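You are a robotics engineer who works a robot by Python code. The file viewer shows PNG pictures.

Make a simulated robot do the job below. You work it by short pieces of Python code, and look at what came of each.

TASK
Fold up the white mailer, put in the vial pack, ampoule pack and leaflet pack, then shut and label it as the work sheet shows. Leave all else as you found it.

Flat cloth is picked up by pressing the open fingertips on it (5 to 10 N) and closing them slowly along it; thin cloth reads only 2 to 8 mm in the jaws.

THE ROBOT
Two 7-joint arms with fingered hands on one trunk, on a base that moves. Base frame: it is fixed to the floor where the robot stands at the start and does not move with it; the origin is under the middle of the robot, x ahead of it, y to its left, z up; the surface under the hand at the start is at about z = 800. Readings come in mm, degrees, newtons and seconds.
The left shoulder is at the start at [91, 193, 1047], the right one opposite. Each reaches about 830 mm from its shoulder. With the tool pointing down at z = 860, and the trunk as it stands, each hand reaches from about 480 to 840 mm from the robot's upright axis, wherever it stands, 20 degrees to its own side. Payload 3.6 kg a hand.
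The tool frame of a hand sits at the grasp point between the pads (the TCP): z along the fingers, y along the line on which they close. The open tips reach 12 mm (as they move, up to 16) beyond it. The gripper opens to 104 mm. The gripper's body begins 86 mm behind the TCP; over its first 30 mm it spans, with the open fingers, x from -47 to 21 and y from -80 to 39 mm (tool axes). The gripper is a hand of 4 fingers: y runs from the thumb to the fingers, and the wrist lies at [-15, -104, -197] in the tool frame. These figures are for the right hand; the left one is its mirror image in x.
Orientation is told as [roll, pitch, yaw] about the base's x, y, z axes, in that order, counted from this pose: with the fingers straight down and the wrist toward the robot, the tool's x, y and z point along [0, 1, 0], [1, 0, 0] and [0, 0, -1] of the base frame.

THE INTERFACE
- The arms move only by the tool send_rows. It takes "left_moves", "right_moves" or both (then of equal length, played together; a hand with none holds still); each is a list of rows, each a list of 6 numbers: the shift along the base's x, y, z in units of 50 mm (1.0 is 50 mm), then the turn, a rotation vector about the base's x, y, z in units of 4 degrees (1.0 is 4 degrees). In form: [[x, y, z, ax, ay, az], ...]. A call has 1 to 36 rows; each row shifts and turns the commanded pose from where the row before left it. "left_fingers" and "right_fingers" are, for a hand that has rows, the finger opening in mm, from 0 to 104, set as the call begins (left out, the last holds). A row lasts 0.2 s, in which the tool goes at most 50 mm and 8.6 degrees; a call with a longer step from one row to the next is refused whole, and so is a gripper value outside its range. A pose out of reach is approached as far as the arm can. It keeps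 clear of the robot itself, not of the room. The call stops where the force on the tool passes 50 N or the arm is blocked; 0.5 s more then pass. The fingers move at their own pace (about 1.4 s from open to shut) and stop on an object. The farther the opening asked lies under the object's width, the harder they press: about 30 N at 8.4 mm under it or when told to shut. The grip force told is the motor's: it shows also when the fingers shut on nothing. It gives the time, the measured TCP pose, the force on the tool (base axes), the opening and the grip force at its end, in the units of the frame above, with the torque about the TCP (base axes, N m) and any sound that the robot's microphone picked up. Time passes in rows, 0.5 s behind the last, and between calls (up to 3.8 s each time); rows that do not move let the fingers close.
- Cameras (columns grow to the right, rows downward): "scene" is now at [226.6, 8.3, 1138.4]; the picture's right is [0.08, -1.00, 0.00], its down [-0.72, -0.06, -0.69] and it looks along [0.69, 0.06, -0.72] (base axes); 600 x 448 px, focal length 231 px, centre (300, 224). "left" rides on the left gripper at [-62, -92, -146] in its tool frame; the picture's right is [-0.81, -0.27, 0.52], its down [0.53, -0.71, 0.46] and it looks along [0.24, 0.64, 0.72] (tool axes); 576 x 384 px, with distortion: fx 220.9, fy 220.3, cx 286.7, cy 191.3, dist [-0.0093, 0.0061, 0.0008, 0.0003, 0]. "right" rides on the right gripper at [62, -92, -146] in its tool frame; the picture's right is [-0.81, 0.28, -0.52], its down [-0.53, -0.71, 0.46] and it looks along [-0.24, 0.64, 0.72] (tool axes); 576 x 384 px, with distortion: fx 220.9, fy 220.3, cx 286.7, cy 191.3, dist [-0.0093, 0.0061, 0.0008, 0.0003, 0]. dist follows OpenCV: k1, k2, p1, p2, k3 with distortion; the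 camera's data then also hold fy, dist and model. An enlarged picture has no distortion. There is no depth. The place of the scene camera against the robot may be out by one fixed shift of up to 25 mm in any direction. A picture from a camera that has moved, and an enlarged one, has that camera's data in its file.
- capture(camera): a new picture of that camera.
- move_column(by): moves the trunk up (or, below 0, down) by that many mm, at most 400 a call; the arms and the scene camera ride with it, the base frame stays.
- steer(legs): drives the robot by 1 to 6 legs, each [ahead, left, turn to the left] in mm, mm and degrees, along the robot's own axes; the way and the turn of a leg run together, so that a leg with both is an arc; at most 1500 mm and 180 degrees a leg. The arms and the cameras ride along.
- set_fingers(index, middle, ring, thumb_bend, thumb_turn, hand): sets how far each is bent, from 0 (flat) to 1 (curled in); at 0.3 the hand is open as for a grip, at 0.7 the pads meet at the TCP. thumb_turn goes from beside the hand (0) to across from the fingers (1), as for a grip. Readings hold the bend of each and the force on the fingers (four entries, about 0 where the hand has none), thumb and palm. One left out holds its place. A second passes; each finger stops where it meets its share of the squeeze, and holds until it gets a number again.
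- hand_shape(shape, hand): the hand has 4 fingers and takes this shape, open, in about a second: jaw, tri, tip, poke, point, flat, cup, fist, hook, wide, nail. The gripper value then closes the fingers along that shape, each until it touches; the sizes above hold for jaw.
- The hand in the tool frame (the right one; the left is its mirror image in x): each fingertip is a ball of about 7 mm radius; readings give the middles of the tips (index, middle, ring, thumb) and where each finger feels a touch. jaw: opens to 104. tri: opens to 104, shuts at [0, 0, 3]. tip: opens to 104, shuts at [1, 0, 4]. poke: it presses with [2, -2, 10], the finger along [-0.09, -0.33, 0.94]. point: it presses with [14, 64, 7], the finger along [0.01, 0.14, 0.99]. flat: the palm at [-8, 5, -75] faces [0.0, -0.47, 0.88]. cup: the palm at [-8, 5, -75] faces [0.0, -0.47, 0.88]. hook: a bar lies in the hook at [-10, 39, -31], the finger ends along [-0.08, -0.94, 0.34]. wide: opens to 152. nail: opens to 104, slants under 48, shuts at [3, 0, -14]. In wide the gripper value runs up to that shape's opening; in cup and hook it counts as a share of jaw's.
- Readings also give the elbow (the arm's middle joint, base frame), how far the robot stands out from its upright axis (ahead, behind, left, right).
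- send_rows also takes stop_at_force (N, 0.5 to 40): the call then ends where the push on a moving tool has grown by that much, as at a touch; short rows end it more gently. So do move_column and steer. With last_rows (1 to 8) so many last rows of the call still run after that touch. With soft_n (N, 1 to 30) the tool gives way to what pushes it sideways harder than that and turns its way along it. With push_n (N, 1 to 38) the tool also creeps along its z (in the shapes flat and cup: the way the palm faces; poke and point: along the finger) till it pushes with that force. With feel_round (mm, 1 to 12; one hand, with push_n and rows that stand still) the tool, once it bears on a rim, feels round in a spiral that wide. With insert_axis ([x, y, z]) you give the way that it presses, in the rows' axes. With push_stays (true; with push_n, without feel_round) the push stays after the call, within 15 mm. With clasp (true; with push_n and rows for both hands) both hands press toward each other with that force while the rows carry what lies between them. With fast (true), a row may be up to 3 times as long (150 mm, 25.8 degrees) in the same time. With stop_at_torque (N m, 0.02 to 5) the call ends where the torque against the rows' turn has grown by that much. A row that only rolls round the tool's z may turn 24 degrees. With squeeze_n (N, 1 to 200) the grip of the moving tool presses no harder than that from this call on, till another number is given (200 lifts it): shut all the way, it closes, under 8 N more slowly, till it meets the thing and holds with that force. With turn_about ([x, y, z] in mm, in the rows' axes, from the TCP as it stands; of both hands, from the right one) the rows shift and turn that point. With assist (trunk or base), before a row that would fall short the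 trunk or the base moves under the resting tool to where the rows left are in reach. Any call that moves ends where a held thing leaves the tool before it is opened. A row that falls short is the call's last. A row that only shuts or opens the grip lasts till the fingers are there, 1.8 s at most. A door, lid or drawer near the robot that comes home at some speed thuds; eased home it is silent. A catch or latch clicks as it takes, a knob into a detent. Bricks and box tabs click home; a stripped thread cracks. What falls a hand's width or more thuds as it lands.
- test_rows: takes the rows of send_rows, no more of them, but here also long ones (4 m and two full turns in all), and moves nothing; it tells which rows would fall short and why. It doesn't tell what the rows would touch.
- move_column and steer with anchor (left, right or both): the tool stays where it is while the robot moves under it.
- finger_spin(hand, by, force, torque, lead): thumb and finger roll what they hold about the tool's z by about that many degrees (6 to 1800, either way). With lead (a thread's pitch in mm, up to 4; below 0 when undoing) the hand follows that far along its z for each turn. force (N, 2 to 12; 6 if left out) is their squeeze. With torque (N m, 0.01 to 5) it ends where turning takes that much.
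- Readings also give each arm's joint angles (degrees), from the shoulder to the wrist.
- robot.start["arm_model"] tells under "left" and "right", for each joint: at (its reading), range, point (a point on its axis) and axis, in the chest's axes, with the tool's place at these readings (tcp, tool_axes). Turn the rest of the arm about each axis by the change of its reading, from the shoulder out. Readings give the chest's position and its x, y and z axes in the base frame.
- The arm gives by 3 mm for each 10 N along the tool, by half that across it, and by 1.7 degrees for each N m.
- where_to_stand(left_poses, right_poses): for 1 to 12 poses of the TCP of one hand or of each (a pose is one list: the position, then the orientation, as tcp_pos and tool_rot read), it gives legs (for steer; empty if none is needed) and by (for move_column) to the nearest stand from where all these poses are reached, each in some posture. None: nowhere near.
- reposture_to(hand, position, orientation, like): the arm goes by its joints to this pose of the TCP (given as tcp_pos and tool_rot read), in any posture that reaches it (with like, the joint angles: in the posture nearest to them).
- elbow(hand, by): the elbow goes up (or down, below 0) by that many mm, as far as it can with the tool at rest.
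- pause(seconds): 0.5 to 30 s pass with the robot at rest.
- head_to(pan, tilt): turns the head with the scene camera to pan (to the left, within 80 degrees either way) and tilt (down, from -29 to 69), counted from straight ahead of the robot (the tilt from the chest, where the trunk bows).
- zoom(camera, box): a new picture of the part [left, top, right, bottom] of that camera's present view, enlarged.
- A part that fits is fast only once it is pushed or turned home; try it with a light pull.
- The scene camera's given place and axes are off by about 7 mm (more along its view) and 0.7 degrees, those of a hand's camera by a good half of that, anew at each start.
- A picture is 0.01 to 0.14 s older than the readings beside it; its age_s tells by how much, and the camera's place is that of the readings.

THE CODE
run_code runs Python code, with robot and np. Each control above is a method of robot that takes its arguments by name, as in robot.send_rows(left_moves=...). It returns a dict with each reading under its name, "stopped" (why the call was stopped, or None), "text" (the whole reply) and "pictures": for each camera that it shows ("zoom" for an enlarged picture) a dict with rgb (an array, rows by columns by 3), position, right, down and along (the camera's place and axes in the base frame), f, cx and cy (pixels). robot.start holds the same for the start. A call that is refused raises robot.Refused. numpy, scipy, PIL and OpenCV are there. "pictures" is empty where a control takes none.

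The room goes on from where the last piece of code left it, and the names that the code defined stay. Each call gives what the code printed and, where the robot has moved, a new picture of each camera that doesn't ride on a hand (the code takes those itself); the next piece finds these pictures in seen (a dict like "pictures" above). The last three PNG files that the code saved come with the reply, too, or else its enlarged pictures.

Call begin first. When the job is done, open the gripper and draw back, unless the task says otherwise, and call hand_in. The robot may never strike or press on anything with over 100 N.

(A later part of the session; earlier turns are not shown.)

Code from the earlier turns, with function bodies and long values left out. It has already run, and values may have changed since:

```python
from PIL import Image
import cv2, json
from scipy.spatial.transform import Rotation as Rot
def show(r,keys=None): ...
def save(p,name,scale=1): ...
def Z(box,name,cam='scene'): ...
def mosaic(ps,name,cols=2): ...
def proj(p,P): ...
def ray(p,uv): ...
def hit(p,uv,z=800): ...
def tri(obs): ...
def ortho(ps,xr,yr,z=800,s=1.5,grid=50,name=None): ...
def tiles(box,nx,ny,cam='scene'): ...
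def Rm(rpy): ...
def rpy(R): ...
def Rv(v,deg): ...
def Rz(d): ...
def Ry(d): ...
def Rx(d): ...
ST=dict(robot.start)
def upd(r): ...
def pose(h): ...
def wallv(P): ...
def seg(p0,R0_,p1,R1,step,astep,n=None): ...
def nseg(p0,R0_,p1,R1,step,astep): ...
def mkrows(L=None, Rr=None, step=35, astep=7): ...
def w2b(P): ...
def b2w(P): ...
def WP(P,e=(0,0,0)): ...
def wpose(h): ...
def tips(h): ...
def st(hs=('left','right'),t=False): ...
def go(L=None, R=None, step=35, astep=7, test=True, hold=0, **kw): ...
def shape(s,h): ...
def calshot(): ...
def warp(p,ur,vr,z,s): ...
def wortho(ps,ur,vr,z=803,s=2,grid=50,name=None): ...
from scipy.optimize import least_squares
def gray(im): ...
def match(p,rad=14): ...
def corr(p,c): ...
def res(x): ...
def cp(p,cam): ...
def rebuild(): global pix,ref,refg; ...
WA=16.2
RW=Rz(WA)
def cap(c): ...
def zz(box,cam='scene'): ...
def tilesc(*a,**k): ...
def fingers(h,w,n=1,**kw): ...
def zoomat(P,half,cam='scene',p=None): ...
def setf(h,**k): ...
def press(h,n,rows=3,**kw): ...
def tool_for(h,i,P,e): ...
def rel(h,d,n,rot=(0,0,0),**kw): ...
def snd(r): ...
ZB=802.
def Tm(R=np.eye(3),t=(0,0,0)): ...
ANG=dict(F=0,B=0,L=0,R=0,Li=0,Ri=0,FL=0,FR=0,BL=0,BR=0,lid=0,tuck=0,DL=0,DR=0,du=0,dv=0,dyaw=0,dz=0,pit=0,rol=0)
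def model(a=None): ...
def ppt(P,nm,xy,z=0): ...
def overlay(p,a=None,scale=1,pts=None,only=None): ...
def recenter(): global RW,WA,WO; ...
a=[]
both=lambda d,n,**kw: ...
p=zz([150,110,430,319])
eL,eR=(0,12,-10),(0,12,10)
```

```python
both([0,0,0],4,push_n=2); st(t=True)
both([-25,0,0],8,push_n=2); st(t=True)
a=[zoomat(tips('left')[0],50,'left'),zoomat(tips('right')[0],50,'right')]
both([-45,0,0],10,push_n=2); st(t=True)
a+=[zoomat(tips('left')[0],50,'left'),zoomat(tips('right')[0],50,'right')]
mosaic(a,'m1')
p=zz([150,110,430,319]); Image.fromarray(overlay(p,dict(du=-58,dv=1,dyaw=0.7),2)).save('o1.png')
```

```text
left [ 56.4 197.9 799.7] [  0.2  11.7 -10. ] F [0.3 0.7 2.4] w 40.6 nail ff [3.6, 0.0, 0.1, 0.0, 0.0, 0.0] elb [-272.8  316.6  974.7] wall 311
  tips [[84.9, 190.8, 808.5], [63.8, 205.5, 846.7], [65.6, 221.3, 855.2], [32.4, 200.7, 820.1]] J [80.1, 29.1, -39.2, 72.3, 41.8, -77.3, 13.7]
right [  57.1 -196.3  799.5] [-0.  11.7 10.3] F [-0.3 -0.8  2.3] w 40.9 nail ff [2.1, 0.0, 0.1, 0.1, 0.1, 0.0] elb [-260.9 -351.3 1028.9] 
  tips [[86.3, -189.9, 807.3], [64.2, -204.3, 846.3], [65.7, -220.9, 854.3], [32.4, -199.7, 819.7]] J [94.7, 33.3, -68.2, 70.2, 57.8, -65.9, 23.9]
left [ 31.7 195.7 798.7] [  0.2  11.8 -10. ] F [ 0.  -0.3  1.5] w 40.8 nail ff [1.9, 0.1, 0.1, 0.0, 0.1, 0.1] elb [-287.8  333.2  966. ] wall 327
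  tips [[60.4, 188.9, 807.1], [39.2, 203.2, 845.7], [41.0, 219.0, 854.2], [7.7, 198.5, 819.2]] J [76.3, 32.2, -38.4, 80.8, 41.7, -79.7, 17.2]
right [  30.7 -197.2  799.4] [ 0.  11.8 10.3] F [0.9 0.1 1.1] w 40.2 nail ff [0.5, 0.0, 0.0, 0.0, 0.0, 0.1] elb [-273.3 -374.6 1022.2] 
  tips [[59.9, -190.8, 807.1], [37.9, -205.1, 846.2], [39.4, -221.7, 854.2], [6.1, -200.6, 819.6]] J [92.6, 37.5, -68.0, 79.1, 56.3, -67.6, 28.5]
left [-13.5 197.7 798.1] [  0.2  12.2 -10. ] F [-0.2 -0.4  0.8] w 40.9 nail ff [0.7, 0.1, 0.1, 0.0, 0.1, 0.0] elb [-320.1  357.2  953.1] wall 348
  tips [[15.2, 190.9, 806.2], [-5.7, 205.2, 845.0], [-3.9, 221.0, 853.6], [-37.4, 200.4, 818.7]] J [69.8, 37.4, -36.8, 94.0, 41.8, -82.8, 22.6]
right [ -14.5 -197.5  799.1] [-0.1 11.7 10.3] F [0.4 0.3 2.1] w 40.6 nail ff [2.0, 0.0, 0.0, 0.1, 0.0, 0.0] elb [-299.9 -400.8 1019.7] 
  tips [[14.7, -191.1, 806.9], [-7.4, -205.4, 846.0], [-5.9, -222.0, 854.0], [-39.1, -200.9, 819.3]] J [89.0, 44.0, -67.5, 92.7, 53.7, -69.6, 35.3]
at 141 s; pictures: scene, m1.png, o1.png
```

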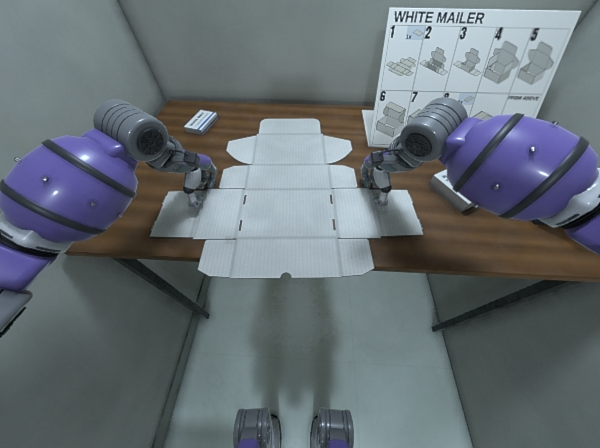

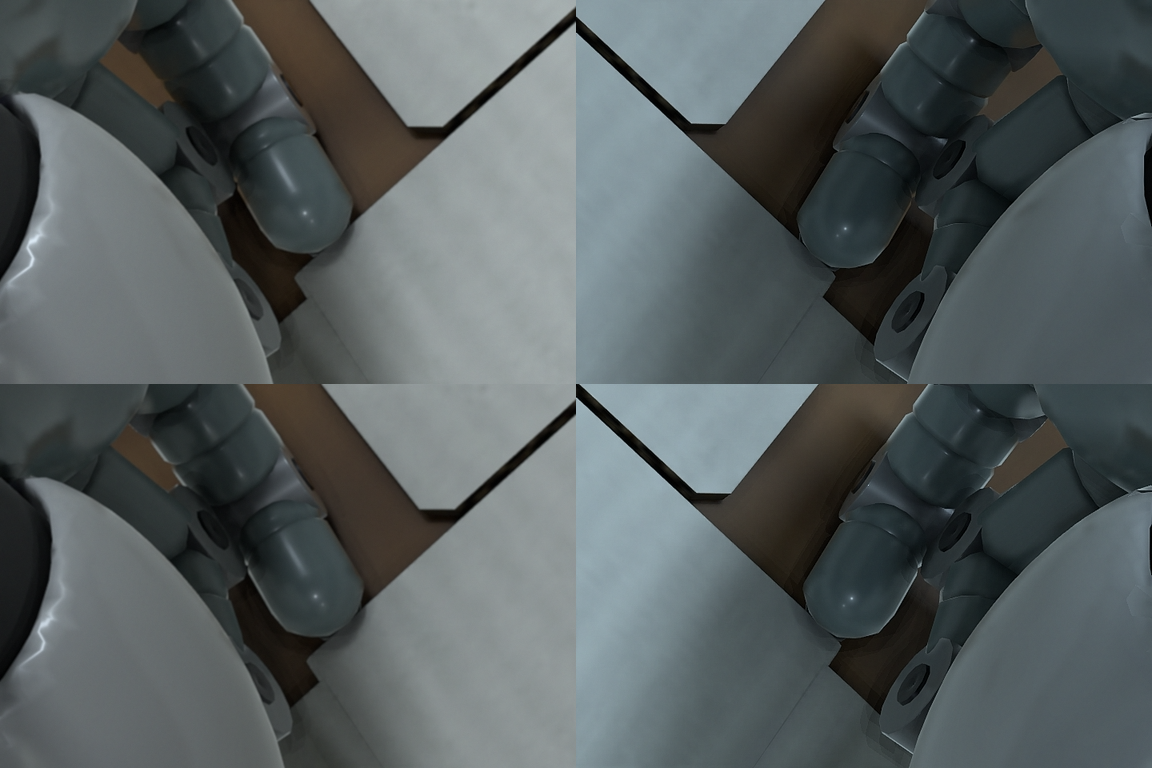

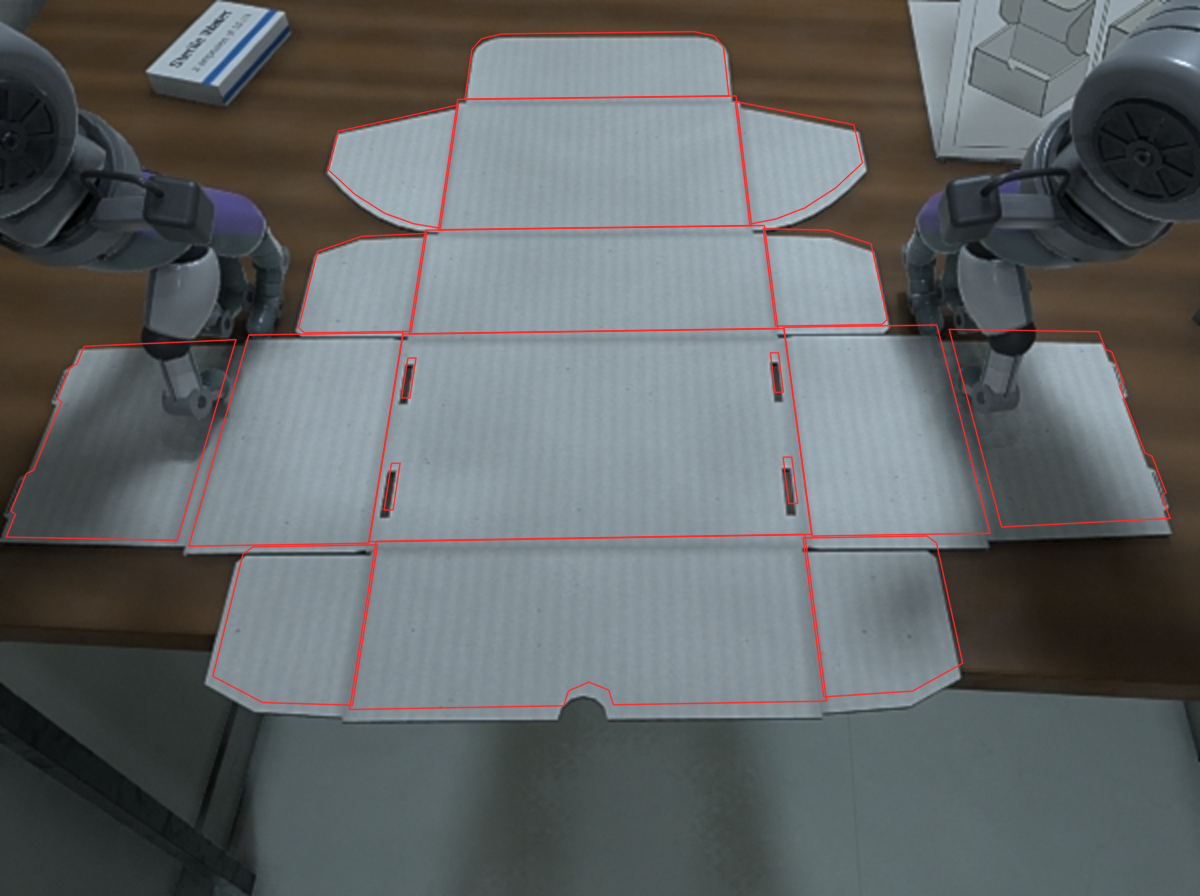

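```python
both([8,0,0],2); both([0,0,70],3)
shape('jaw','left'); shape('flat','right')
def slotfit(ps,which=(0,1,2,3),apply=True):
    # finds the floor's slots (dark bars) near where the model has them
    exp=np.array([(36.5,101.75),(-36.5,101.75),(36.5,-101.75),(-36.5,-101.75)])
    Rk=Rz(ANG['dyaw'])[:2,:2]; A_=[];B_=[]
    for p in ps:
        for i in which:
            c=Rk@exp[i]+[ANG['du'],ANG['dv']]
            im,m=warp(p,(c[0]-35,c[0]+35),(c[1]-20,c[1]+20),802,3)
            if m.mean()<0.95: continue
            g=cv2.cvtColor(im,cv2.COLOR_RGB2GRAY).astype(np.float32)
            t=np.ones((111,31),np.float32); t[12:99,9:22]=0; t=cv2.GaussianBlur(t,(0,0),2)
            cc=cv2.matchTemplate(g,t,cv2.TM_CCOEFF_NORMED); _,mx,_,loc=cv2.minMaxLoc(cc)
            if mx<0.75: continue
            q=np.array([c[0]+35-(loc[1]+55.5)/3,c[1]+20-(loc[0]+15.5)/3]); A_.append(exp[i]);B_.append(q)
    A_=np.array(A_);B_=np.array(B_)
    if len(A_)<2: print('few slots',len(A_)); return
    s=least_squares(lambda x:(A_@Rz(x[2])[:2,:2].T+x[:2]-B_).ravel(),[ANG['du'],ANG['dv'],ANG['dyaw']],loss='soft_l1')
    print('slots',len(A_),'pose',s.x,'rms %.2f'%np.sqrt(np.mean(s.fun**2)))
    if apply: ANG.update(du=s.x[0],dv=s.x[1],dyaw=s.x[2])
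ANG.update(du=-63,dv=1,dyaw=0)
slotfit([zz([220,170,350,250])],apply=False); slotfit([cap('left'),cap('right')]); recenter()
go(L=([10,0,870],(0,0,-80)),R=([-120,-230,900],(0,0,30))); st(t=True)
```

```text
slots 4 pose [-64.    2.    0.1] rms 0.07
slots 4 pose [-64.5   1.    0. ] rms 0.48
frame [443.8 106.2   0. ] 16.22
left [  8.9   0.5 873.1] [  0.   -0.3 -79.8] F [0.2 0.2 0.9] w 97.7 jaw ff [0.0, 0.0, 0.0, 0.1, 0.0, 0.1] elb [-199.4  281.   964.8] wall 277
  tips [[12.9, -58.1, 869.6], [29.7, -56.8, 870.7], [47.4, -53.8, 873.4], [-1.4, 59.6, 872.0]] J [79.9, 22.8, -42.3, 92.5, 70.4, -83.1, -31.1]
right [-119.6 -229.3  900.2] [ 0.3 -0.1 29.9] F [-1.3 -0.6  0.4] w 0.0 flat ff [0.0, 0.0, 0.0, 0.1, 0.1, 0.0] elb [-396.  -509.2 1111.3] 
  tips [[-42.1, -170.8, 923.9], [-22.9, -185.7, 919.3], [-20.0, -208.7, 924.5], [-90.5, -166.4, 948.0]] J [80.4, 83.8, -58.3, 139.3, 64.2, -54.2, 29.5]
at 147 s; pictures: scene, 263_zoom.png
```

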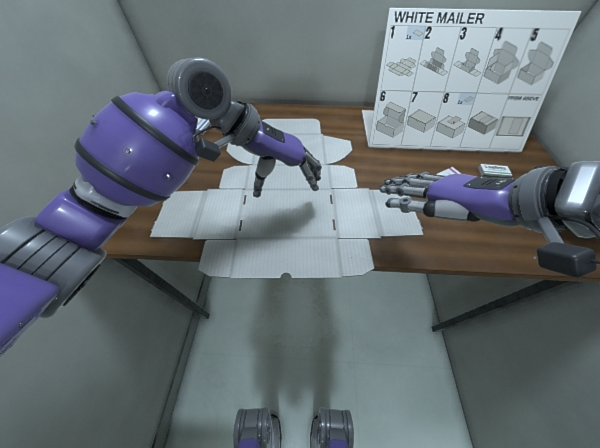

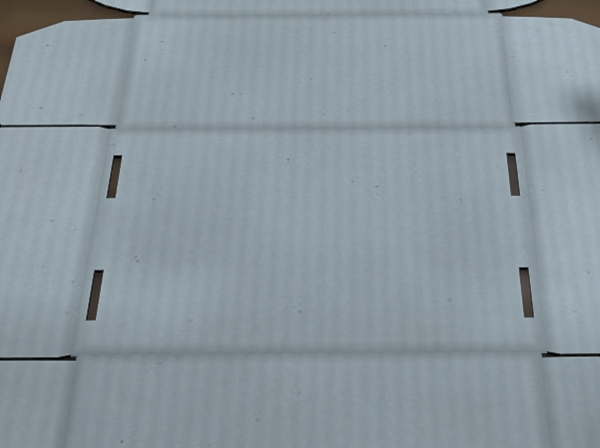

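```python
r=upd(robot.steer(legs=[[-100,0,0]])); print(r['robot x, y, heading'],r['stopped'])
slotfit([zz([220,140,350,230])],apply=False)
go(L=[([12,0,870],(0,0,-85)),([12,0,820],(0,0,-85))])
press('left',12,8,push_stays=True); st(t=True)
def tst(L=None,R=None):
    cv=lambda x: None if x is None else [WP(*q) for q in x]
    rows=mkrows(cv(L),cv(R),400,90); t=robot.test_rows(**rows)['text']; print(t.split('\n')[0][:400]); return 'every row' in t
def arcF(th,r=70,off=8.5):
    t=np.radians(th); return np.array([-69.5-r*np.cos(t)-off*np.sin(t),0,ZB+r*np.sin(t)-off*np.cos(t)])
for e in [(0,0,15),(0,10,20),(0,5,35)]:
    path=[tool_for('right',1,P,e) for P in [[-185,-40,850],[-175,-40,785],[-142,-40,790]]+[arcF(t)+[0,-40,0] for t in(30,60,90,120)]]
    tst(R=path)
```

```text
[-152.8, -70.9, 15.4] None
slots 4 pose [0.7 1.5 0. ] rms 0.20
left [ 13.1   0.4 813.2] [  0.4  -1.3 -85.1] F [-1.   3.8 11.2] w 99.2 jaw ff [0.1, 10.6, 0.1, 0.0, 0.5, 0.1] elb [-255.6  203.7 1008.5] wall 196
  tips [[11.7, -58.3, 810.7], [28.6, -56.5, 810.5], [46.4, -57.2, 814.8], [8.1, 58.7, 809.2]] J [91.5, 7.5, -42.0, 43.9, 73.8, -76.8, -65.3]
right [-220.8 -228.3  900.8] [ 0.3 -0.1 29.9] F [-0.1  0.3 -0.2] w 0.0 flat ff [0.0, 0.1, 0.1, 0.1, 0.0, 0.0] elb [-496.4 -506.6 1115.3] 
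  tips [[-143.3, -169.8, 924.5], [-124.1, -184.7, 919.9], [-121.2, -207.6, 925.1], [-191.7, -165.4, 948.6]] J [80.4, 83.9, -58.4, 139.2, 64.4, -54.2, 29.4]
right hand would fall short: row 1, 2 (row 1: joint 4 at its end (1 is at the shoulder); short by 161.0 mm and 12.0 degrees; another posture of the arm reaches the last pose; with assist the robot looks for a place from which the rows are in reach)
right hand would fall short: row 1, 2 (row 1: joint 4 at its end (1 is at the shoulder); short by 138.0 mm and 11.0 degrees; another posture of the arm reaches the last pose; with assist the robot looks for a place from which the rows are in reach)
right hand would fall short: row 1 (row 1: joint 4 at its end (1 is at the shoulder); short by 100.0 mm and 5.0 degrees; another posture of the arm reaches the last pose; with assist the robot looks for a place from which the rows are in reach)
at 155 s; pictures: scene, 270_zoom.png
```

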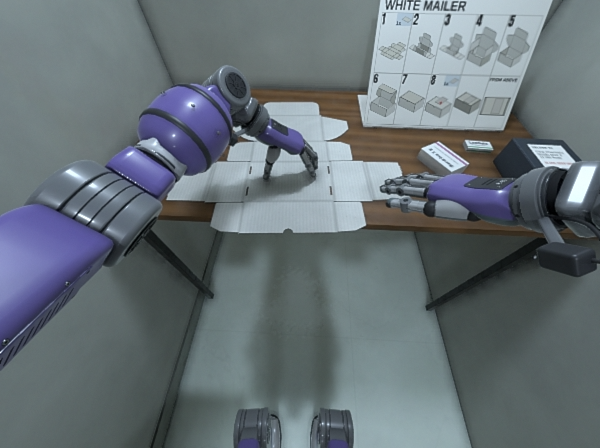

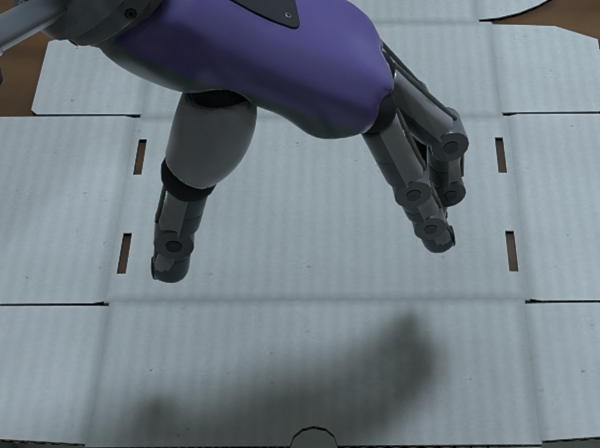

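```python
AM=robot.start['arm_model']
def chestT():
    return Tm(np.array(ST['chest axes']).T,ST['chest position'])
def fk(h,q,C=None):
    m=AM[h]; T=np.eye(4); pts=[]
    for i in range(7):
        a=np.array(m['axis'][i]); p=np.array(m['point'][i]); pts.append((T@np.r_[p,1])[:3])
        R=Rv(a,q[i]-m['at'][i]) if abs(q[i]-m['at'][i])>1e-9 else np.eye(3)
        T=T@Tm(R,p-R@p)
    C=chestT() if C is None else C
    E=C@T@Tm(np.array(m['tool_axes']).T,m['tcp'])
    return E,np.array([(C@np.r_[p,1])[:3] for p in pts])
def ik(h,PR,q0=None,C=None,ez=None):
    p,R=PR; q0=np.array(ST[h+'_joint angles'] if q0 is None else q0,float); rg=np.array(AM[h]['range'])
    def f(q):
        E,pts=fk(h,q,C)
        r_=np.r_[E[:3,3]-p,200*Rot.from_matrix(E[:3,:3]@R.T).as_rotvec(),0.03*(q-q0)]
        if ez is not None: r_=np.r_[r_,0.1*(pts[3][2]-ez)]
        return r_
    s=least_squares(f,np.clip(q0,rg[:,0]+1.1,rg[:,1]-1.1),bounds=(rg[:,0]+1,rg[:,1]-1),max_nfev=60)
    return s.x,np.linalg.norm(s.fun[:6]),fk(h,s.x,C)[1]
for h in('left','right'):
    E,pts=fk(h,ST[h+'_joint angles']); print(E[:3,3],ST[h+'_tcp_pos'],b2w(pts).round(0).tolist())
def plan(h,path,q=None):
    for w in path:
        q,err,pts=ik(h,WP(*w),q); print(np.round(q).astype(int),'err %.1f'%err,'elb',b2w(pts[3]).round(0),'wr',b2w(pts[5]).round(0),'wall %.0f'%wallv(pts[3]))
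for e in [(0,0,15),(0,10,35)]:
    path=[tool_for('right',1,P,e) for P in [[-185,-140,820],[-175,-40,785],[-142,-40,790]]+[arcF(t)+[0,-40,0] for t in(30,60,90,120)]]
    plan('right',path); tst(R=path)
```

```text
[456.7 108.4 814.6] [456.3, 110.2, 813.2] [[-542.0, 118.0, 1139.0], [-541.0, 186.0, 1139.0], [-459.0, 197.0, 1095.0], [-257.0, 202.0, 1009.0], [-163.0, 184.0, 994.0], [17.0, 109.0, 1009.0], [21.0, 75.0, 966.0]]
[ 295.2 -174.7  901.2] [295.5, -174.7, 900.8] [[-546.0, -131.0, 1140.0], [-548.0, -199.0, 1140.0], [-542.0, -292.0, 1133.0], [-499.0, -508.0, 1114.0], [-421.0, -451.0, 1106.0], [-304.0, -294.0, 1098.0], [-275.0, -277.0, 1054.0]]
[ 71  67 -77 143  23 -67  66] err 28.8 elb [-450. -476. 1030.] wr [-353. -206.  988.] wall -496
[ 67  41 -83 139   6 -88  73] err 0.0 elb [-396. -387.  940.] wr [-377.  -99.  963.] wall -403
[ 71  41 -80 135  12 -85  71] err 0.0 elb [-382. -385.  949.] wr [-344.  -99.  968.] wall -401
[ 75  40 -77 138  19 -90  70] err 0.0 elb [-366. -383.  963.] wr [-336.  -99. 1008.] wall -398
[ 79  40 -72 137  26 -92  68] err 0.0 elb [-350. -380.  977.] wr [-314.  -99. 1037.] wall -393
[ 83  39 -70 132  31 -90  64] err 0.0 elb [-337. -376.  989.] wr [-280.  -99. 1050.] wall -388
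[ 84  37 -69 124  32 -85  60] err 0.0 elb [-330. -370.  992.] wr [-244.  -99. 1045.] wall -382
right hand would fall short: row 1, 2 (row 1: joint 4 at its end (1 is at the shoulder); short by 104.0 mm and 11.0 degrees; another posture of the arm reaches the last pose; with assist the robot looks for a place from which the rows are in reach)
[ 73  74 -67 142  50 -63  35] err 0.0 elb [-470. -494. 1067.] wr [-326. -245. 1032.] wall -515
[ 72  50 -73 137  36 -77  45] err 0.0 elb [-396. -423.  981.] wr [-316. -145.  997.] wall -439
[ 76  48 -71 131  41 -76  41] err 0.0 elb [-382. -416.  986.] wr [-283. -145. 1002.] wall -432
[ 80  48 -68 133  47 -80  41] err 0.0 elb [-368. -416. 1002.] wr [-276. -145. 1042.] wall -430
[ 85  47 -65 130  53 -82  39] err 0.0 elb [-353. -411. 1015.] wr [-253. -145. 1070.] wall -424
[ 88  44 -64 123  57 -82  35] err 0.0 elb [-339. -401. 1022.] wr [-219. -145. 1084.] wall -413
[ 90  41 -64 115  58 -80  30] err 0.0 elb [-328. -389. 1022.] wr [-183. -145. 1079.] wall -401
every row is in reach
at 155 s; pictures: scene
```

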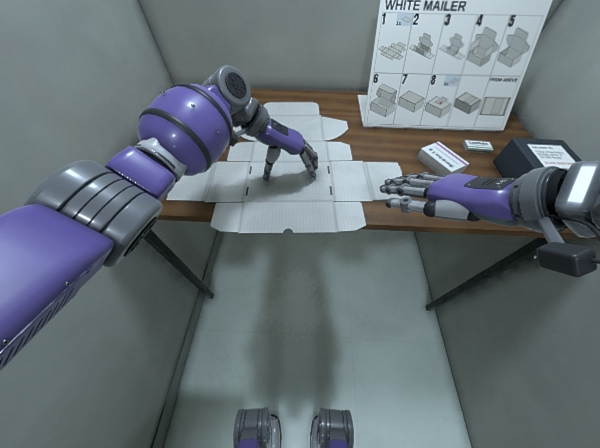

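```python
rel('left',[0,0,0],6,rot=(-1.2,0,0),push_n=12,push_stays=True); st(['left'])
e=(0,10,35)
go(R=[tool_for('right',1,P,e) for P in [[-185,-140,860],[-182,-50,830],[-176,-45,782]]],step=25)
st(['right'],t=True)
a=[cap('right')]
go(R=[tool_for('right',1,P,e) for P in [[-146,-45,785]]],step=6); st(['right'],t=True)
go(R=[tool_for('right',1,P,e) for P in [[-146,-45,815],arcF(30)+[0,-45,0],arcF(45)+[0,-45,0]]],step=6,hold=4); st(t=True); print(ST['right_mean force'])
a+=[cap('right'),cap('left'),zz([180,100,400,264])]
mosaic(a,'m1')
```

```text
left [ 12.7   1.  812. ] [  0.2  -1.8 -85. ] F [-0.8  4.1 13.9] w 95.9 jaw ff [0.1, 8.2, 0.0, 0.0, 5.5, 0.1] elb [-258.1  203.3 1005.6] wall 195
TEST: right hand would fall short: row 4 (row 4: joint 4 at its end (1 is at the shoulder); short by 21.0 mm and 3.0 degrees; another posture of the arm reaches the last pose; with assist the robot looks for a place from which the rows are in reach)
right fingertips at the last pose, as now bent (base frame): [[265.0, 21.0, 788.0], [288.0, 15.0, 782.0], [300.0, -5.0, 788.0], [222.0, 12.0, 818.0]]
Traceback (most recent call last):
  File "code30", line 4, in <module>
    go(R=[tool_for('right',1,P,e) for P in [[-185,-140,860],[-182,-50,830],[-176,-45,782]]],step=25)
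    ~~^^^^^^^^^^^^^^^^^^^^^^^^^^^^^^^^^^^^^^^^^^^^^^^^^^^^^^^^^^^^^^^^^^^^^^^^^^^^^^^^^^^^^^^^^^^^^^
  File "code8", line 35, in go
    if test is True: raise RuntimeError('unreachable')
                     ^^^^^^^^^^^^^^^^^^^^^^^^^^^^^^^^^
RuntimeError: unreachable
at 156 s; pictures: scene
```

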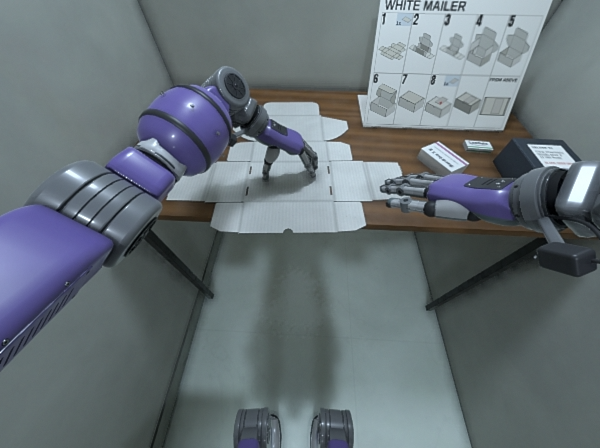

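```python
e=(0,10,35)
go(R=[tool_for('right',1,P,e) for P in [[-150,-100,840],[-176,-50,818],[-176,-45,782]]],step=20)
st(['right'],t=True)
a=[cap('right')]
go(R=[tool_for('right',1,P,e) for P in [[-146,-45,785]]],step=6); st(['right'],t=True)
go(R=[tool_for('right',1,P,e) for P in [[-146,-45,815],arcF(30)+[0,-45,0],arcF(45)+[0,-45,0]]],step=6,hold=4); st(t=True); print(ST['right_mean force'])
a+=[cap('right'),cap('left'),zz([180,100,400,264])]
mosaic(a,'m1')
```

```text
right [-268.6  -97.5  780.1] [ 0.1 10.3 35.1] F [0.1 0.4 1.4] w 0.0 flat ff [0.1, 0.0, 0.0, 0.0, 0.1, 0.1] elb [-398.  -426.5  983.1] 
  tips [[-194.6, -30.7, 786.0], [-174.9, -44.3, 779.9], [-169.0, -66.3, 786.7], [-239.1, -27.7, 816.8]] J [72.4, 50.9, -72.8, 136.4, 36.0, -76.0, 44.6]
right [-241.8  -98.   785.6] [-0.1  9.9 35.2] F [-5.5 -1.1 -0.3] w 0.0 flat ff [0.1, 0.1, 5.5, 0.0, 0.0, 0.0] elb [-387.4 -419.4  984.9] 
  tips [[-167.9, -30.9, 792.2], [-148.2, -44.5, 786.2], [-144.7, -69.1, 789.0], [-212.7, -28.1, 822.6]] J [74.8, 49.6, -71.2, 131.9, 39.8, -74.7, 41.2]
left [ 13.4  -0.5 813.1] [  0.2  -1.5 -85.1] F [ 3.  -0.2 11.2] w 93.5 jaw ff [0.0, 5.7, 0.0, 0.1, 5.7, 0.1] elb [-255.9  199.8 1010.6] wall 192
  tips [[12.0, -59.3, 810.8], [29.8, -58.1, 809.7], [46.7, -58.1, 814.8], [7.2, 57.8, 810.6]] J [91.5, 7.1, -41.9, 43.0, 73.8, -76.6, -66.0]
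right [-217.3  -98.   845.4] [-0.1  9.9 35.2] F [-2.7 -0.5 -0.3] w 0.0 flat ff [0.0, 0.0, 2.7, 0.0, 0.0, 0.0] elb [-363.5 -413.8 1012.8] 
  tips [[-143.5, -30.9, 852.0], [-123.7, -44.6, 846.0], [-120.3, -69.2, 848.8], [-188.3, -28.1, 882.4]] J [83.0, 48.4, -66.4, 131.9, 51.1, -80.6, 39.8]
[-1.78, -0.16, -1.3]
at 168 s; pictures: scene, m1.png
```

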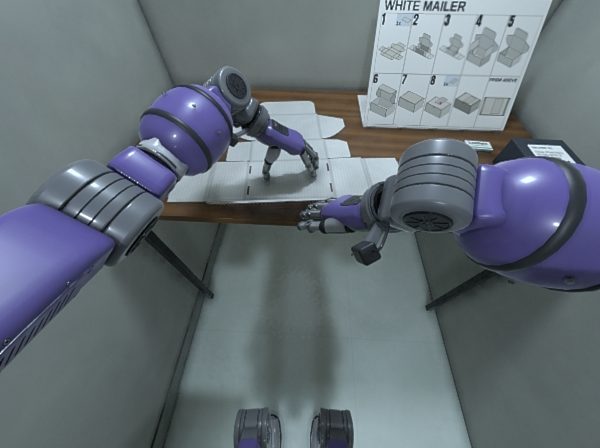

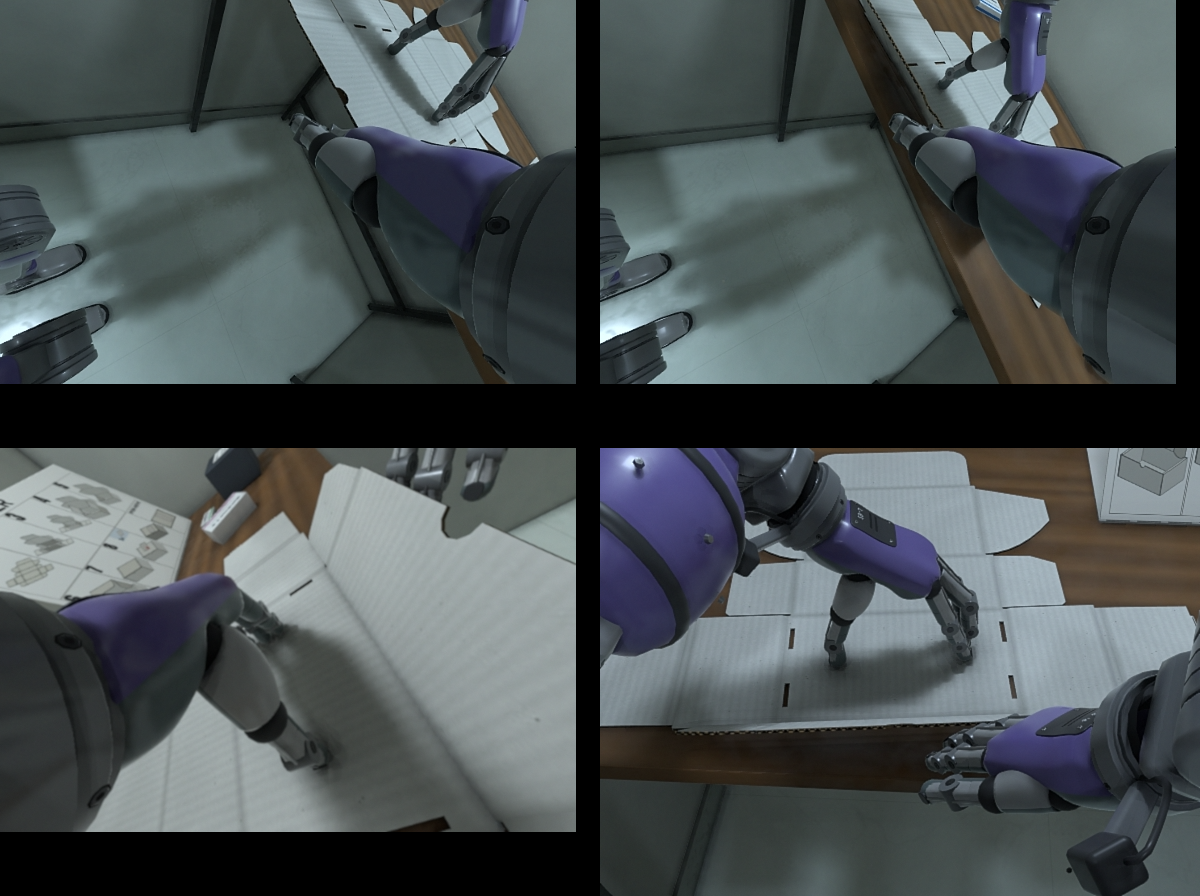

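```python
def ringF(th,r=68): return tool_for('right',2,arcF(th,r)+[0,-60,0],e)
go(R=[ringF(t) for t in(55,65,75,85,90)],step=6,hold=5); st(); print(ST['right_mean force'])
p1=cap('left')
go(R=[ringF(t) for t in(75,60,45,30)],step=10,hold=4); st(); print(ST['right_mean force'])
p2=cap('left'); p3=zz([200,120,380,254])
mosaic([overlay(p1,dict(F=90),only=['F','FL','FR','floor']),overlay(p2,dict(F=60),only=['F','FL','FR','floor']),overlay(p3,dict(F=60),only=['F','FL','FR','floor'])],'m1')
```

```text
left [ 13.3  -0.6 813.1] [  0.3  -1.6 -85. ] F [ 3.2 -0.1 11.4] w 93.5 jaw ff [0.0, 5.8, 0.0, 0.0, 6.1, 0.0] elb [-256.   199.1 1008.4] wall 191
right [-174.3  -88.4  868.3] [ 0.1 10.  34.6] F [-2.4  1.1 -0.3] w 0.0 flat ff [0.0, 0.0, 2.2, 0.0, 0.1, 0.0] elb [-339.  -395.2 1016.1] 
[-2.37, -0.72, -0.25]
left [ 13.3  -0.6 813.2] [  0.3  -1.6 -85.1] F [ 1.9  0.7 12.6] w 93.5 jaw ff [0.0, 7.9, 0.1, 0.1, 3.9, 0.0] elb [-254.3  201.6 1007.5] wall 194
right [-233.1  -92.4  819.9] [-0.1  9.9 34.8] F [ 0.8 -0.5 -0.4] w 0.0 flat ff [0.0, 0.0, 0.0, 0.1, 0.1, 0.0] elb [-367.7 -418.3  999.9] 
[0.05, -0.13, -0.21]
at 176 s; pictures: scene, m1.png
```

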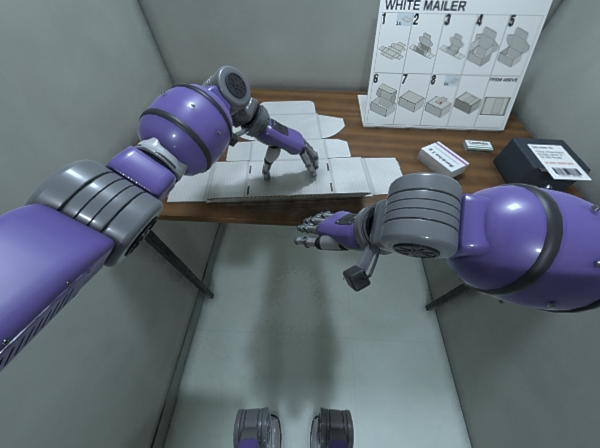

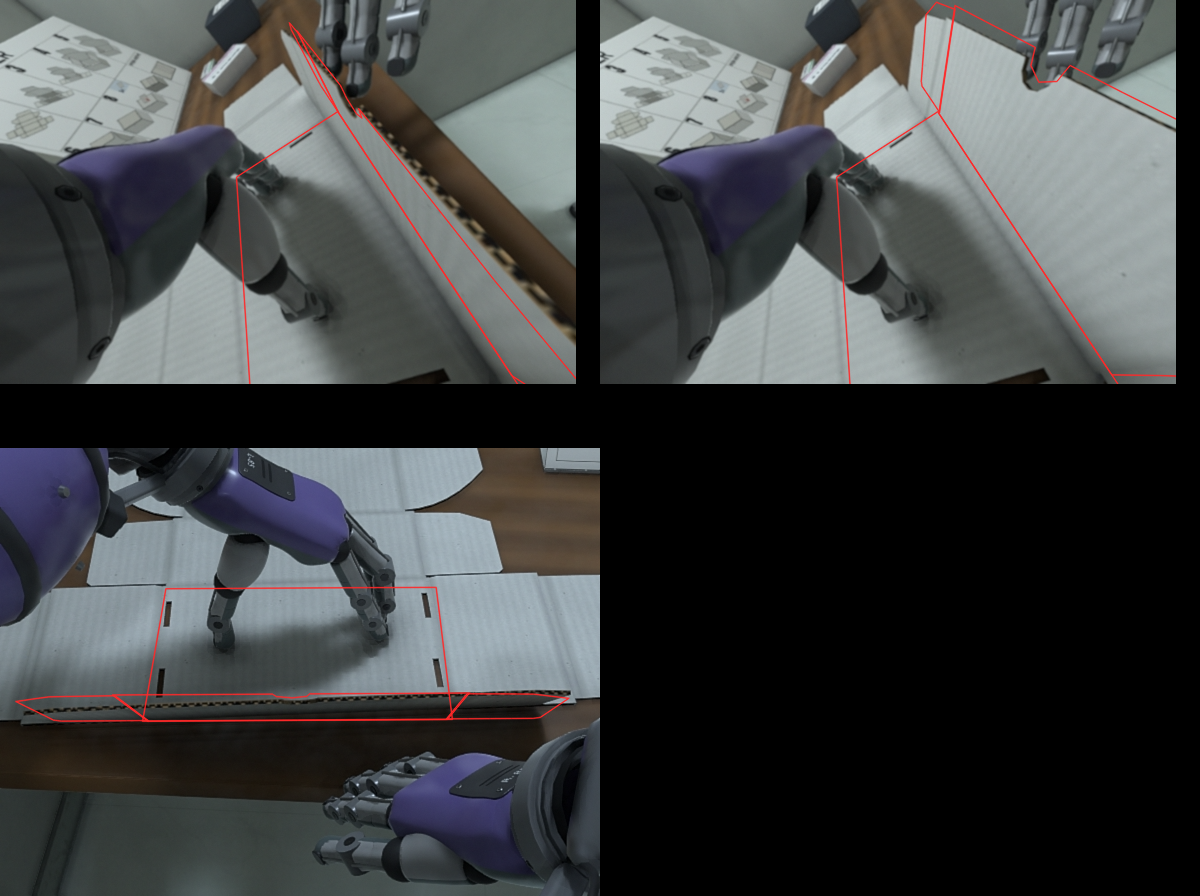

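```python
slotfit([p3]); recenter()
def ringF(th,r=68): return tool_for('right',2,arcF(th,r)+[0,-30,0],e)
go(R=[ringF(t) for t in(45,60,70,80,90,100,110,118,125)],step=7,hold=6); st(t=True); print(ST['right_mean force'])
p1=cap('left'); q1=zz([200,110,380,244])
go(R=[ringF(t) for t in(110,90,75,60)],step=10,hold=4)
p2=cap('left'); p3=zz([200,110,380,244]); slotfit([p3,p2]); on=['F','FL','FR','floor']
mosaic([overlay(p1,dict(F=125),only=on),overlay(q1,dict(F=125),only=on),overlay(p2,dict(F=90),only=on),overlay(p3,dict(F=90),only=on)],'m1')
```

```text
slots 4 pose [7.7 0.7 2.4] rms 0.18
frame [451. 109.   0.] 18.66
left [  5.3  -1.3 813.2] [  0.3  -1.6 -87.6] F [ 1.7  0.1 12.3] w 93.5 jaw ff [0.0, 6.3, 0.1, 0.1, 6.0, 0.1] elb [-253.2  211.8 1007.5] wall 194
  tips [[1.4, -59.9, 811.0], [19.2, -59.5, 809.9], [36.1, -60.2, 815.0], [2.5, 55.8, 810.5]] J [91.5, 7.3, -41.9, 43.3, 73.8, -76.7, -65.7]
right [-137.2  -58.1  857.3] [ 0.1  9.8 35.3] F [-1.9  0.1  2.1] w 0.0 flat ff [0.0, 0.0, 2.3, 0.0, 0.1, 0.0] elb [-333.6 -350.  1011.5] 
  tips [[-63.4, 9.1, 864.1], [-43.7, -4.5, 858.0], [-35.0, -26.7, 865.4], [-108.2, 11.7, 894.5]] J [89.7, 35.8, -65.2, 110.6, 56.1, -79.2, 27.9]
[-2.31, -1.09, 1.09]
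slots 3 pose [1.6 0.1 0. ] rms 0.15
at 188 s; pictures: scene, m1.png
```

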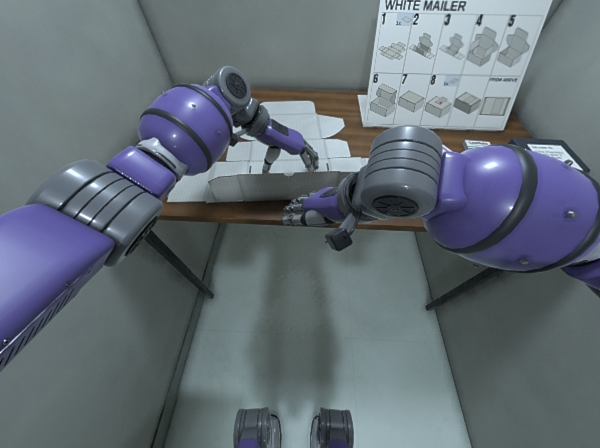

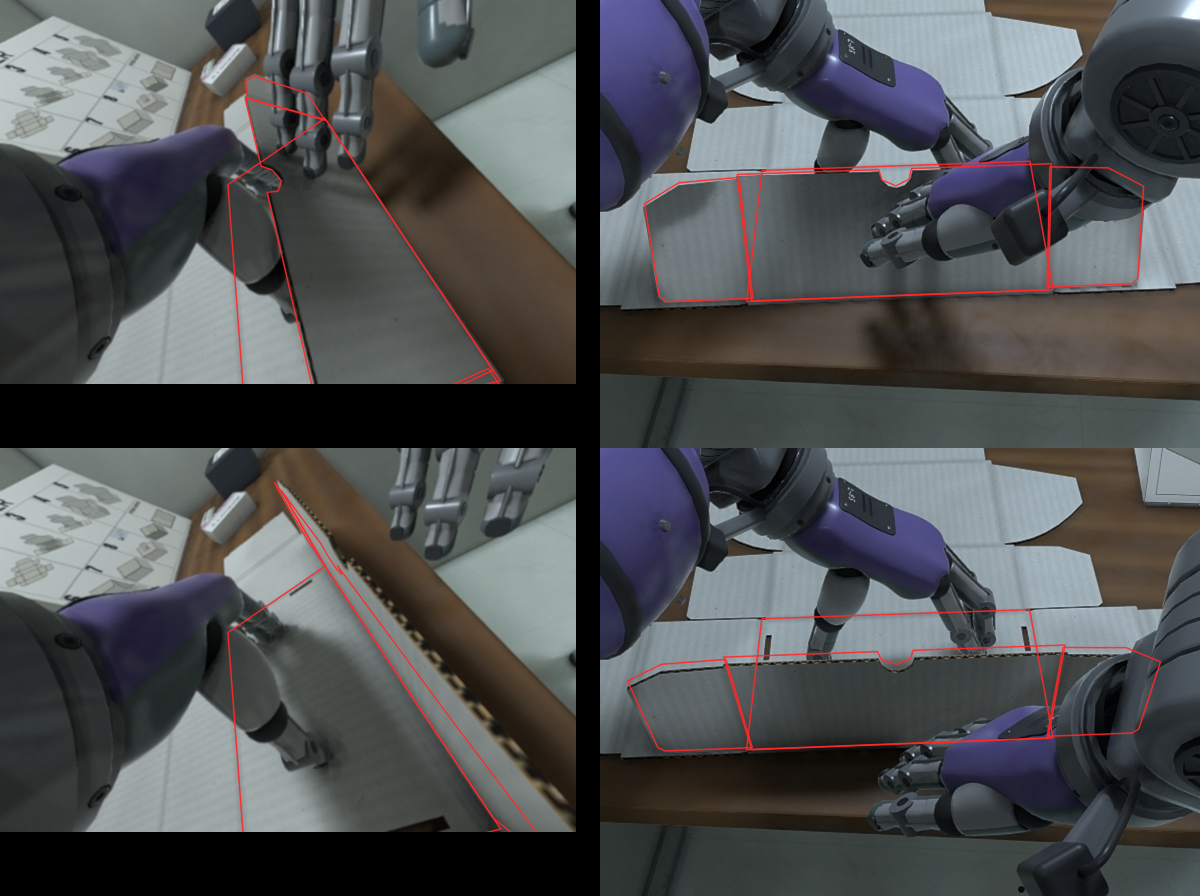

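```python
recenter()
go(R=[ringF(t) for t in(75,90,105,118,126,131)],step=7,hold=6); st(); print(ST['right_mean force'])
go(R=[ringF(t) for t in(110,90,75)]+[tool_for('right',1,[-120,-120,900],(0,10,40))],step=15)
go(L=[([3,0,850],(0,0,-87)),([20,100,930],(0,0,-70))])
upd(robot.pause(seconds=5))
p2=cap('left'); p3=zz([190,100,410,264]); slotfit([p3,p2]); recenter(); on=['F','FL','FR','floor']
ANG['F']=90
mosaic([overlay(p2,only=on),overlay(p3)],'m1')
# stand corners
sc=cap('scene'); q=zz([340,0,540,149]); save(q,'z')
def chestAt(u,v,head,dz=0):
    C=chestT(); x,y,h=ST['robot x, y, heading']; B0=Tm(Rz(h),(x,y,0)); B1=Tm(Rz(WA+head),w2b([u,v,dz]))
    return B1@np.linalg.inv(B0)@C
def plan(h,path,q=None,C=None):
    for w in path:
        q,err,pts=ik(h,WP(*w),q,C); print(h[0],np.round(q).astype(int),'err %.1f'%err,'elb',b2w(pts[3]).round(0),'wr',b2w(pts[5]).round(0),'wall %.0f'%wallv(pts[3]))
def at(tp,P,e):
    R=e if isinstance(e,np.ndarray) and e.shape==(3,3) else Rm(e)
    return (np.array(P,float)-R@np.array(tp,float),R)
print(b2w(list(ST['robot x, y, heading'][:2])+[0]))
C=chestAt(-490,10,-22); mt=[11.4,99.6,-11.9]
plan('left',[at(mt,[135,190,809],(0,-12,-80)),at(mt,[135,92,809],(0,-12,-80)),at(mt,[125,92,850],(0,-10,-90)),at(mt,[78,92,880],(0,0,-100)),at(mt,[28,92,870],(0,0,-100))],C=C)
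plan('right',[([-70,25,865],(0,0,0)),([-65,25,940],(0,0,0)),([15,0,813],(0,0,80)),([-42,0,813],(0,0,85))],C=C)
```

```text
frame [452.4 109.6   0. ] 18.69
left [  3.8  -1.2 813.3] [  0.1  -1.5 -87.4] F [ 3.2 -0.1 10. ] w 91.8 jaw ff [0.7, 5.6, 0.0, 0.0, 8.2, 0.1] elb [-254.9  212.2 1007.9] wall 194
right [-133.7  -62.2  852.6] [-0.4  9.8 35.2] F [-5.4 -1.3  3.1] w 0.0 flat ff [0.1, 0.0, 6.5, 0.1, 0.0, 0.1] elb [-334.7 -352.5 1016.9] 
[-4.76, -2.36, 2.59]
slots 4 pose [-0.5  1.3  0. ] rms 0.30
frame [451.6 110.7   0. ] 18.73
[-631.2   22.1    0. ]
l [ 44  51  14  59  91 -91 -88] err 0.0 elb [-183.  356.  959.] wr [ 97. 425. 948.] wall 346
l [ 42  44  11  76  87 -85 -74] err 0.0 elb [-191.  331.  929.] wr [ 97. 327. 948.] wall 321
l [ 52  47   5  71  88 -95 -78] err 0.0 elb [-158.  329.  956.] wr [129. 325. 997.] wall 323
l [  54   52    2   84   88 -104  -72] err 0.0 elb [-154.  346.  978.] wr [ 117.  292. 1065.] wall 340
l [  39   52   12   97   90 -102  -68] err 0.0 elb [-196.  365.  958.] wr [  67.  292. 1055.] wall 354
r [  86   -3  -79  111   22 -103   71] err 0.0 elb [-232. -258.  968.] wr [-174.   10. 1062.] wall -269
r [  92   -7  -71  112   29 -112   69] err 0.0 elb [-209. -243. 1003.] wr [-170.   10. 1137.] wall -252
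r [ 82  -5 -55  70  66 -78 -46] err 0.1 elb [-235. -248.  960.] wr [  12. -105. 1010.] wall -259
r [ 77   1 -57  86  66 -82 -42] err 0.0 elb [-261. -272.  936.] wr [ -36. -105. 1010.] wall -286
at 205 s; pictures: scene, m1.png, z.png
```

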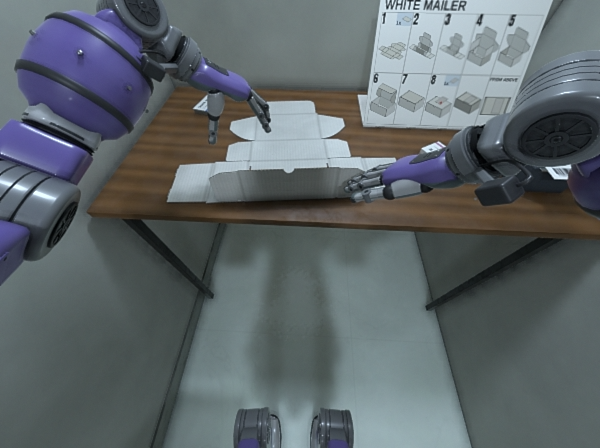

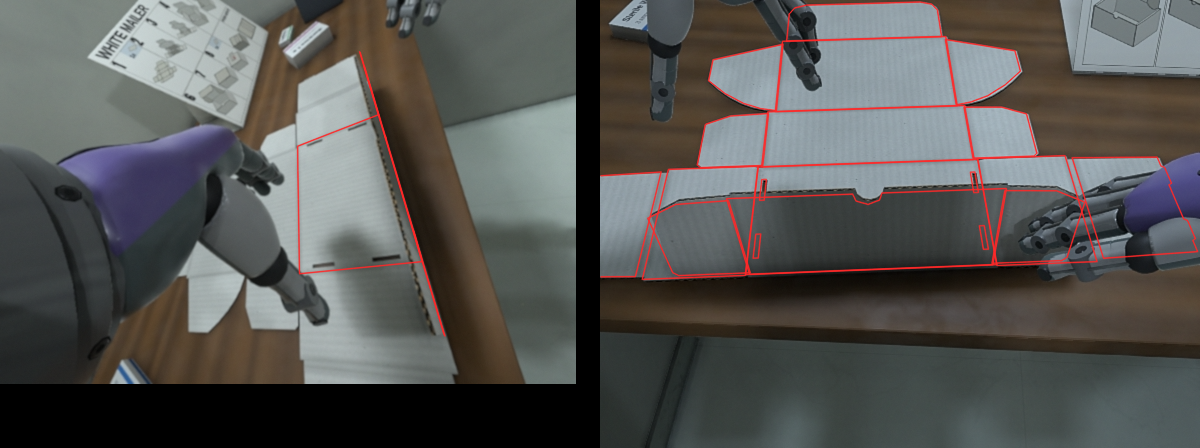

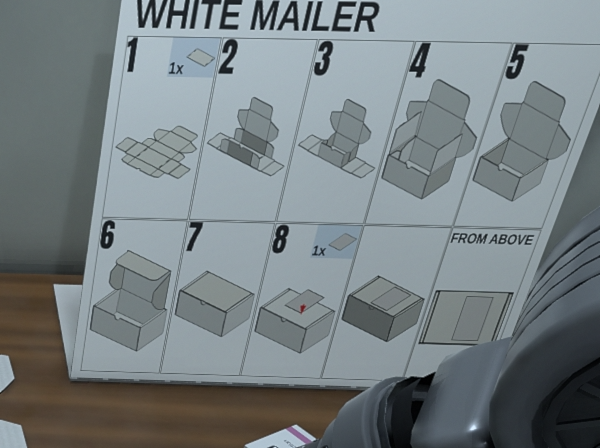

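```python
go(L=([-60,60,960],(0,0,-40)),R=([-130,-150,950],(0,10,30)))
upd(robot.head_to(pan=35,tilt=55))
pa=cap('scene'); save(pa,'z',2)
print('stand FL',b2w(hit(q,(70,381),801)),'BL',b2w(hit(q,(55,285),801)))
```

```text
stand FL [ 210.4 -234.   801. ] BL [ 404.7 -256.4  801. ]
at 209 s; pictures: scene, z.png
```

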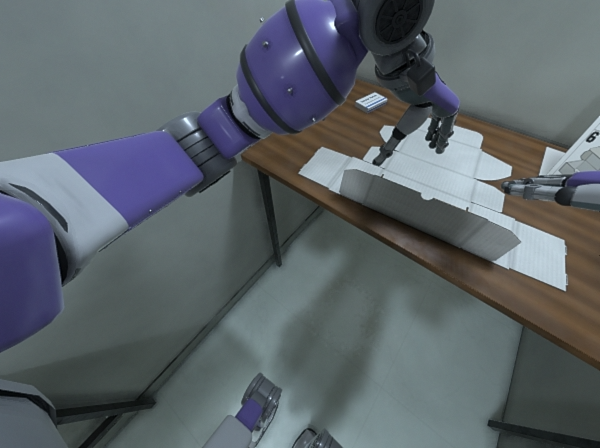

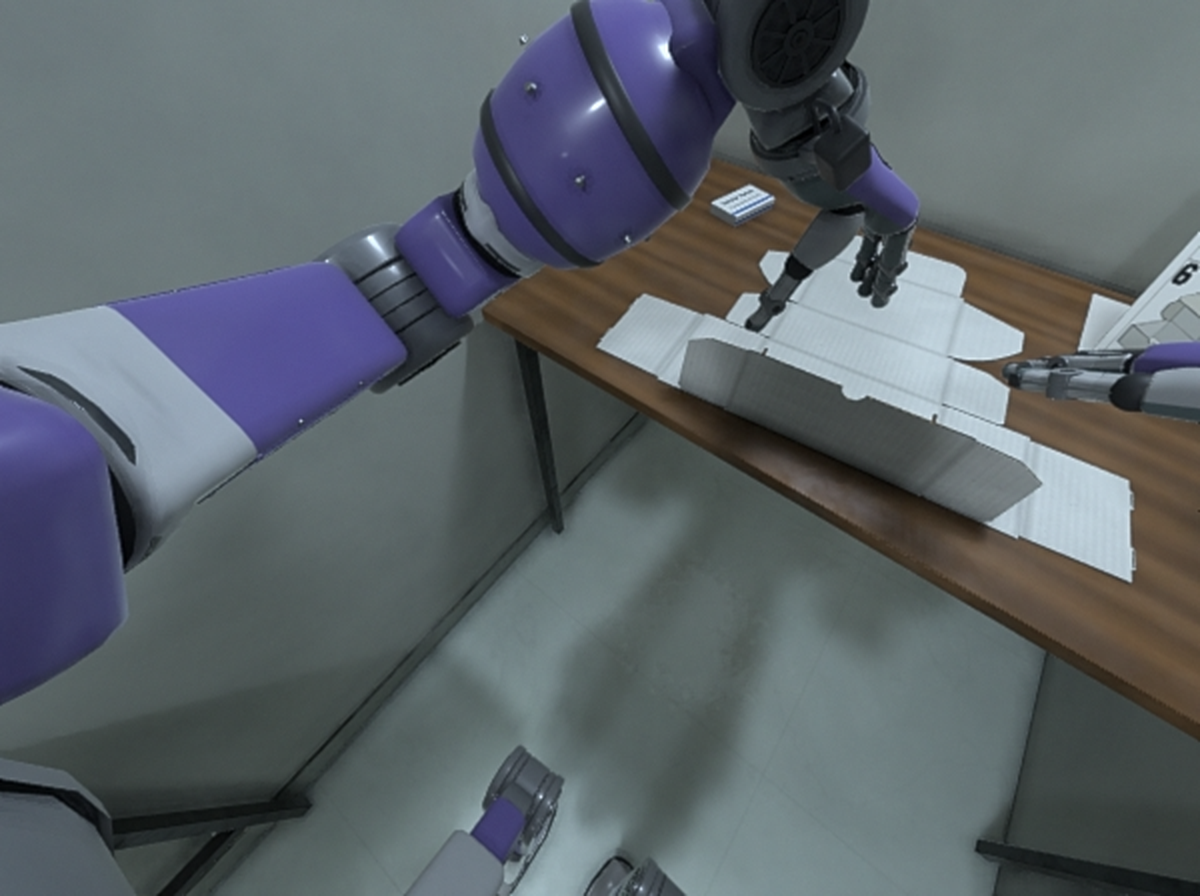

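```python
for nm,uv,z in[('skirt',(646,420),0),('skirt',(565,507),0),('skirt',(400,682),0),('skirt',(205,885),0),('leg',(561,531),0),('corner',(482,309),800),('backleg',(311,805),0),('backlegR',(977,848),0),('rwall',(1046,655),0),('rwall',(1000,885),0)]:
    P=hit(pa,np.array(uv)/2,z); print(nm,P,'W',b2w(P),'wallv %.0f'%wallv(P))
a=[]
for pan,tilt in[(-80,60),(80,60)]:
    upd(robot.head_to(pan=pan,tilt=tilt)); a.append(cap('scene'))
mosaic(a,'m1'); upd(robot.head_to(pan=20,tilt=55)); print(ST['stands out'])
```

```text
skirt [742.8 663.1   0. ] W [453.2 429.6   0. ] wallv 494
skirt [338.7 573.8   0. ] W [ 41.8 474.8   0. ] wallv 491
skirt [-242.7  449.2    0. ] W [-548.7  543.5    0. ] wallv 490
skirt [-692.4  358.3    0. ] W [-1003.9   601.9     0. ] wallv 494
leg [284.2 519.7   0. ] W [-27.2 441.1   0. ] wallv 449
corner [225.7 528.6 800. ] W [-79.6 468.3 800. ] wallv 470
backleg [-489.1  351.3    0. ] W [-813.5  529.9    0. ] wallv 445
backlegR [ 522.1 -560.     0. ] W [-148.6 -657.8    0. ] wallv -656
rwall [1007.8 -493.2    0. ] W [ 332.8 -750.6    0. ] wallv -692
rwall [ 502.6 -614.4    0. ] W [-184.5 -703.1    0. ] wallv -705
[642.0, 267.0, 399.0, 485.0]
at 216 s; pictures: scene, m1.png
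```

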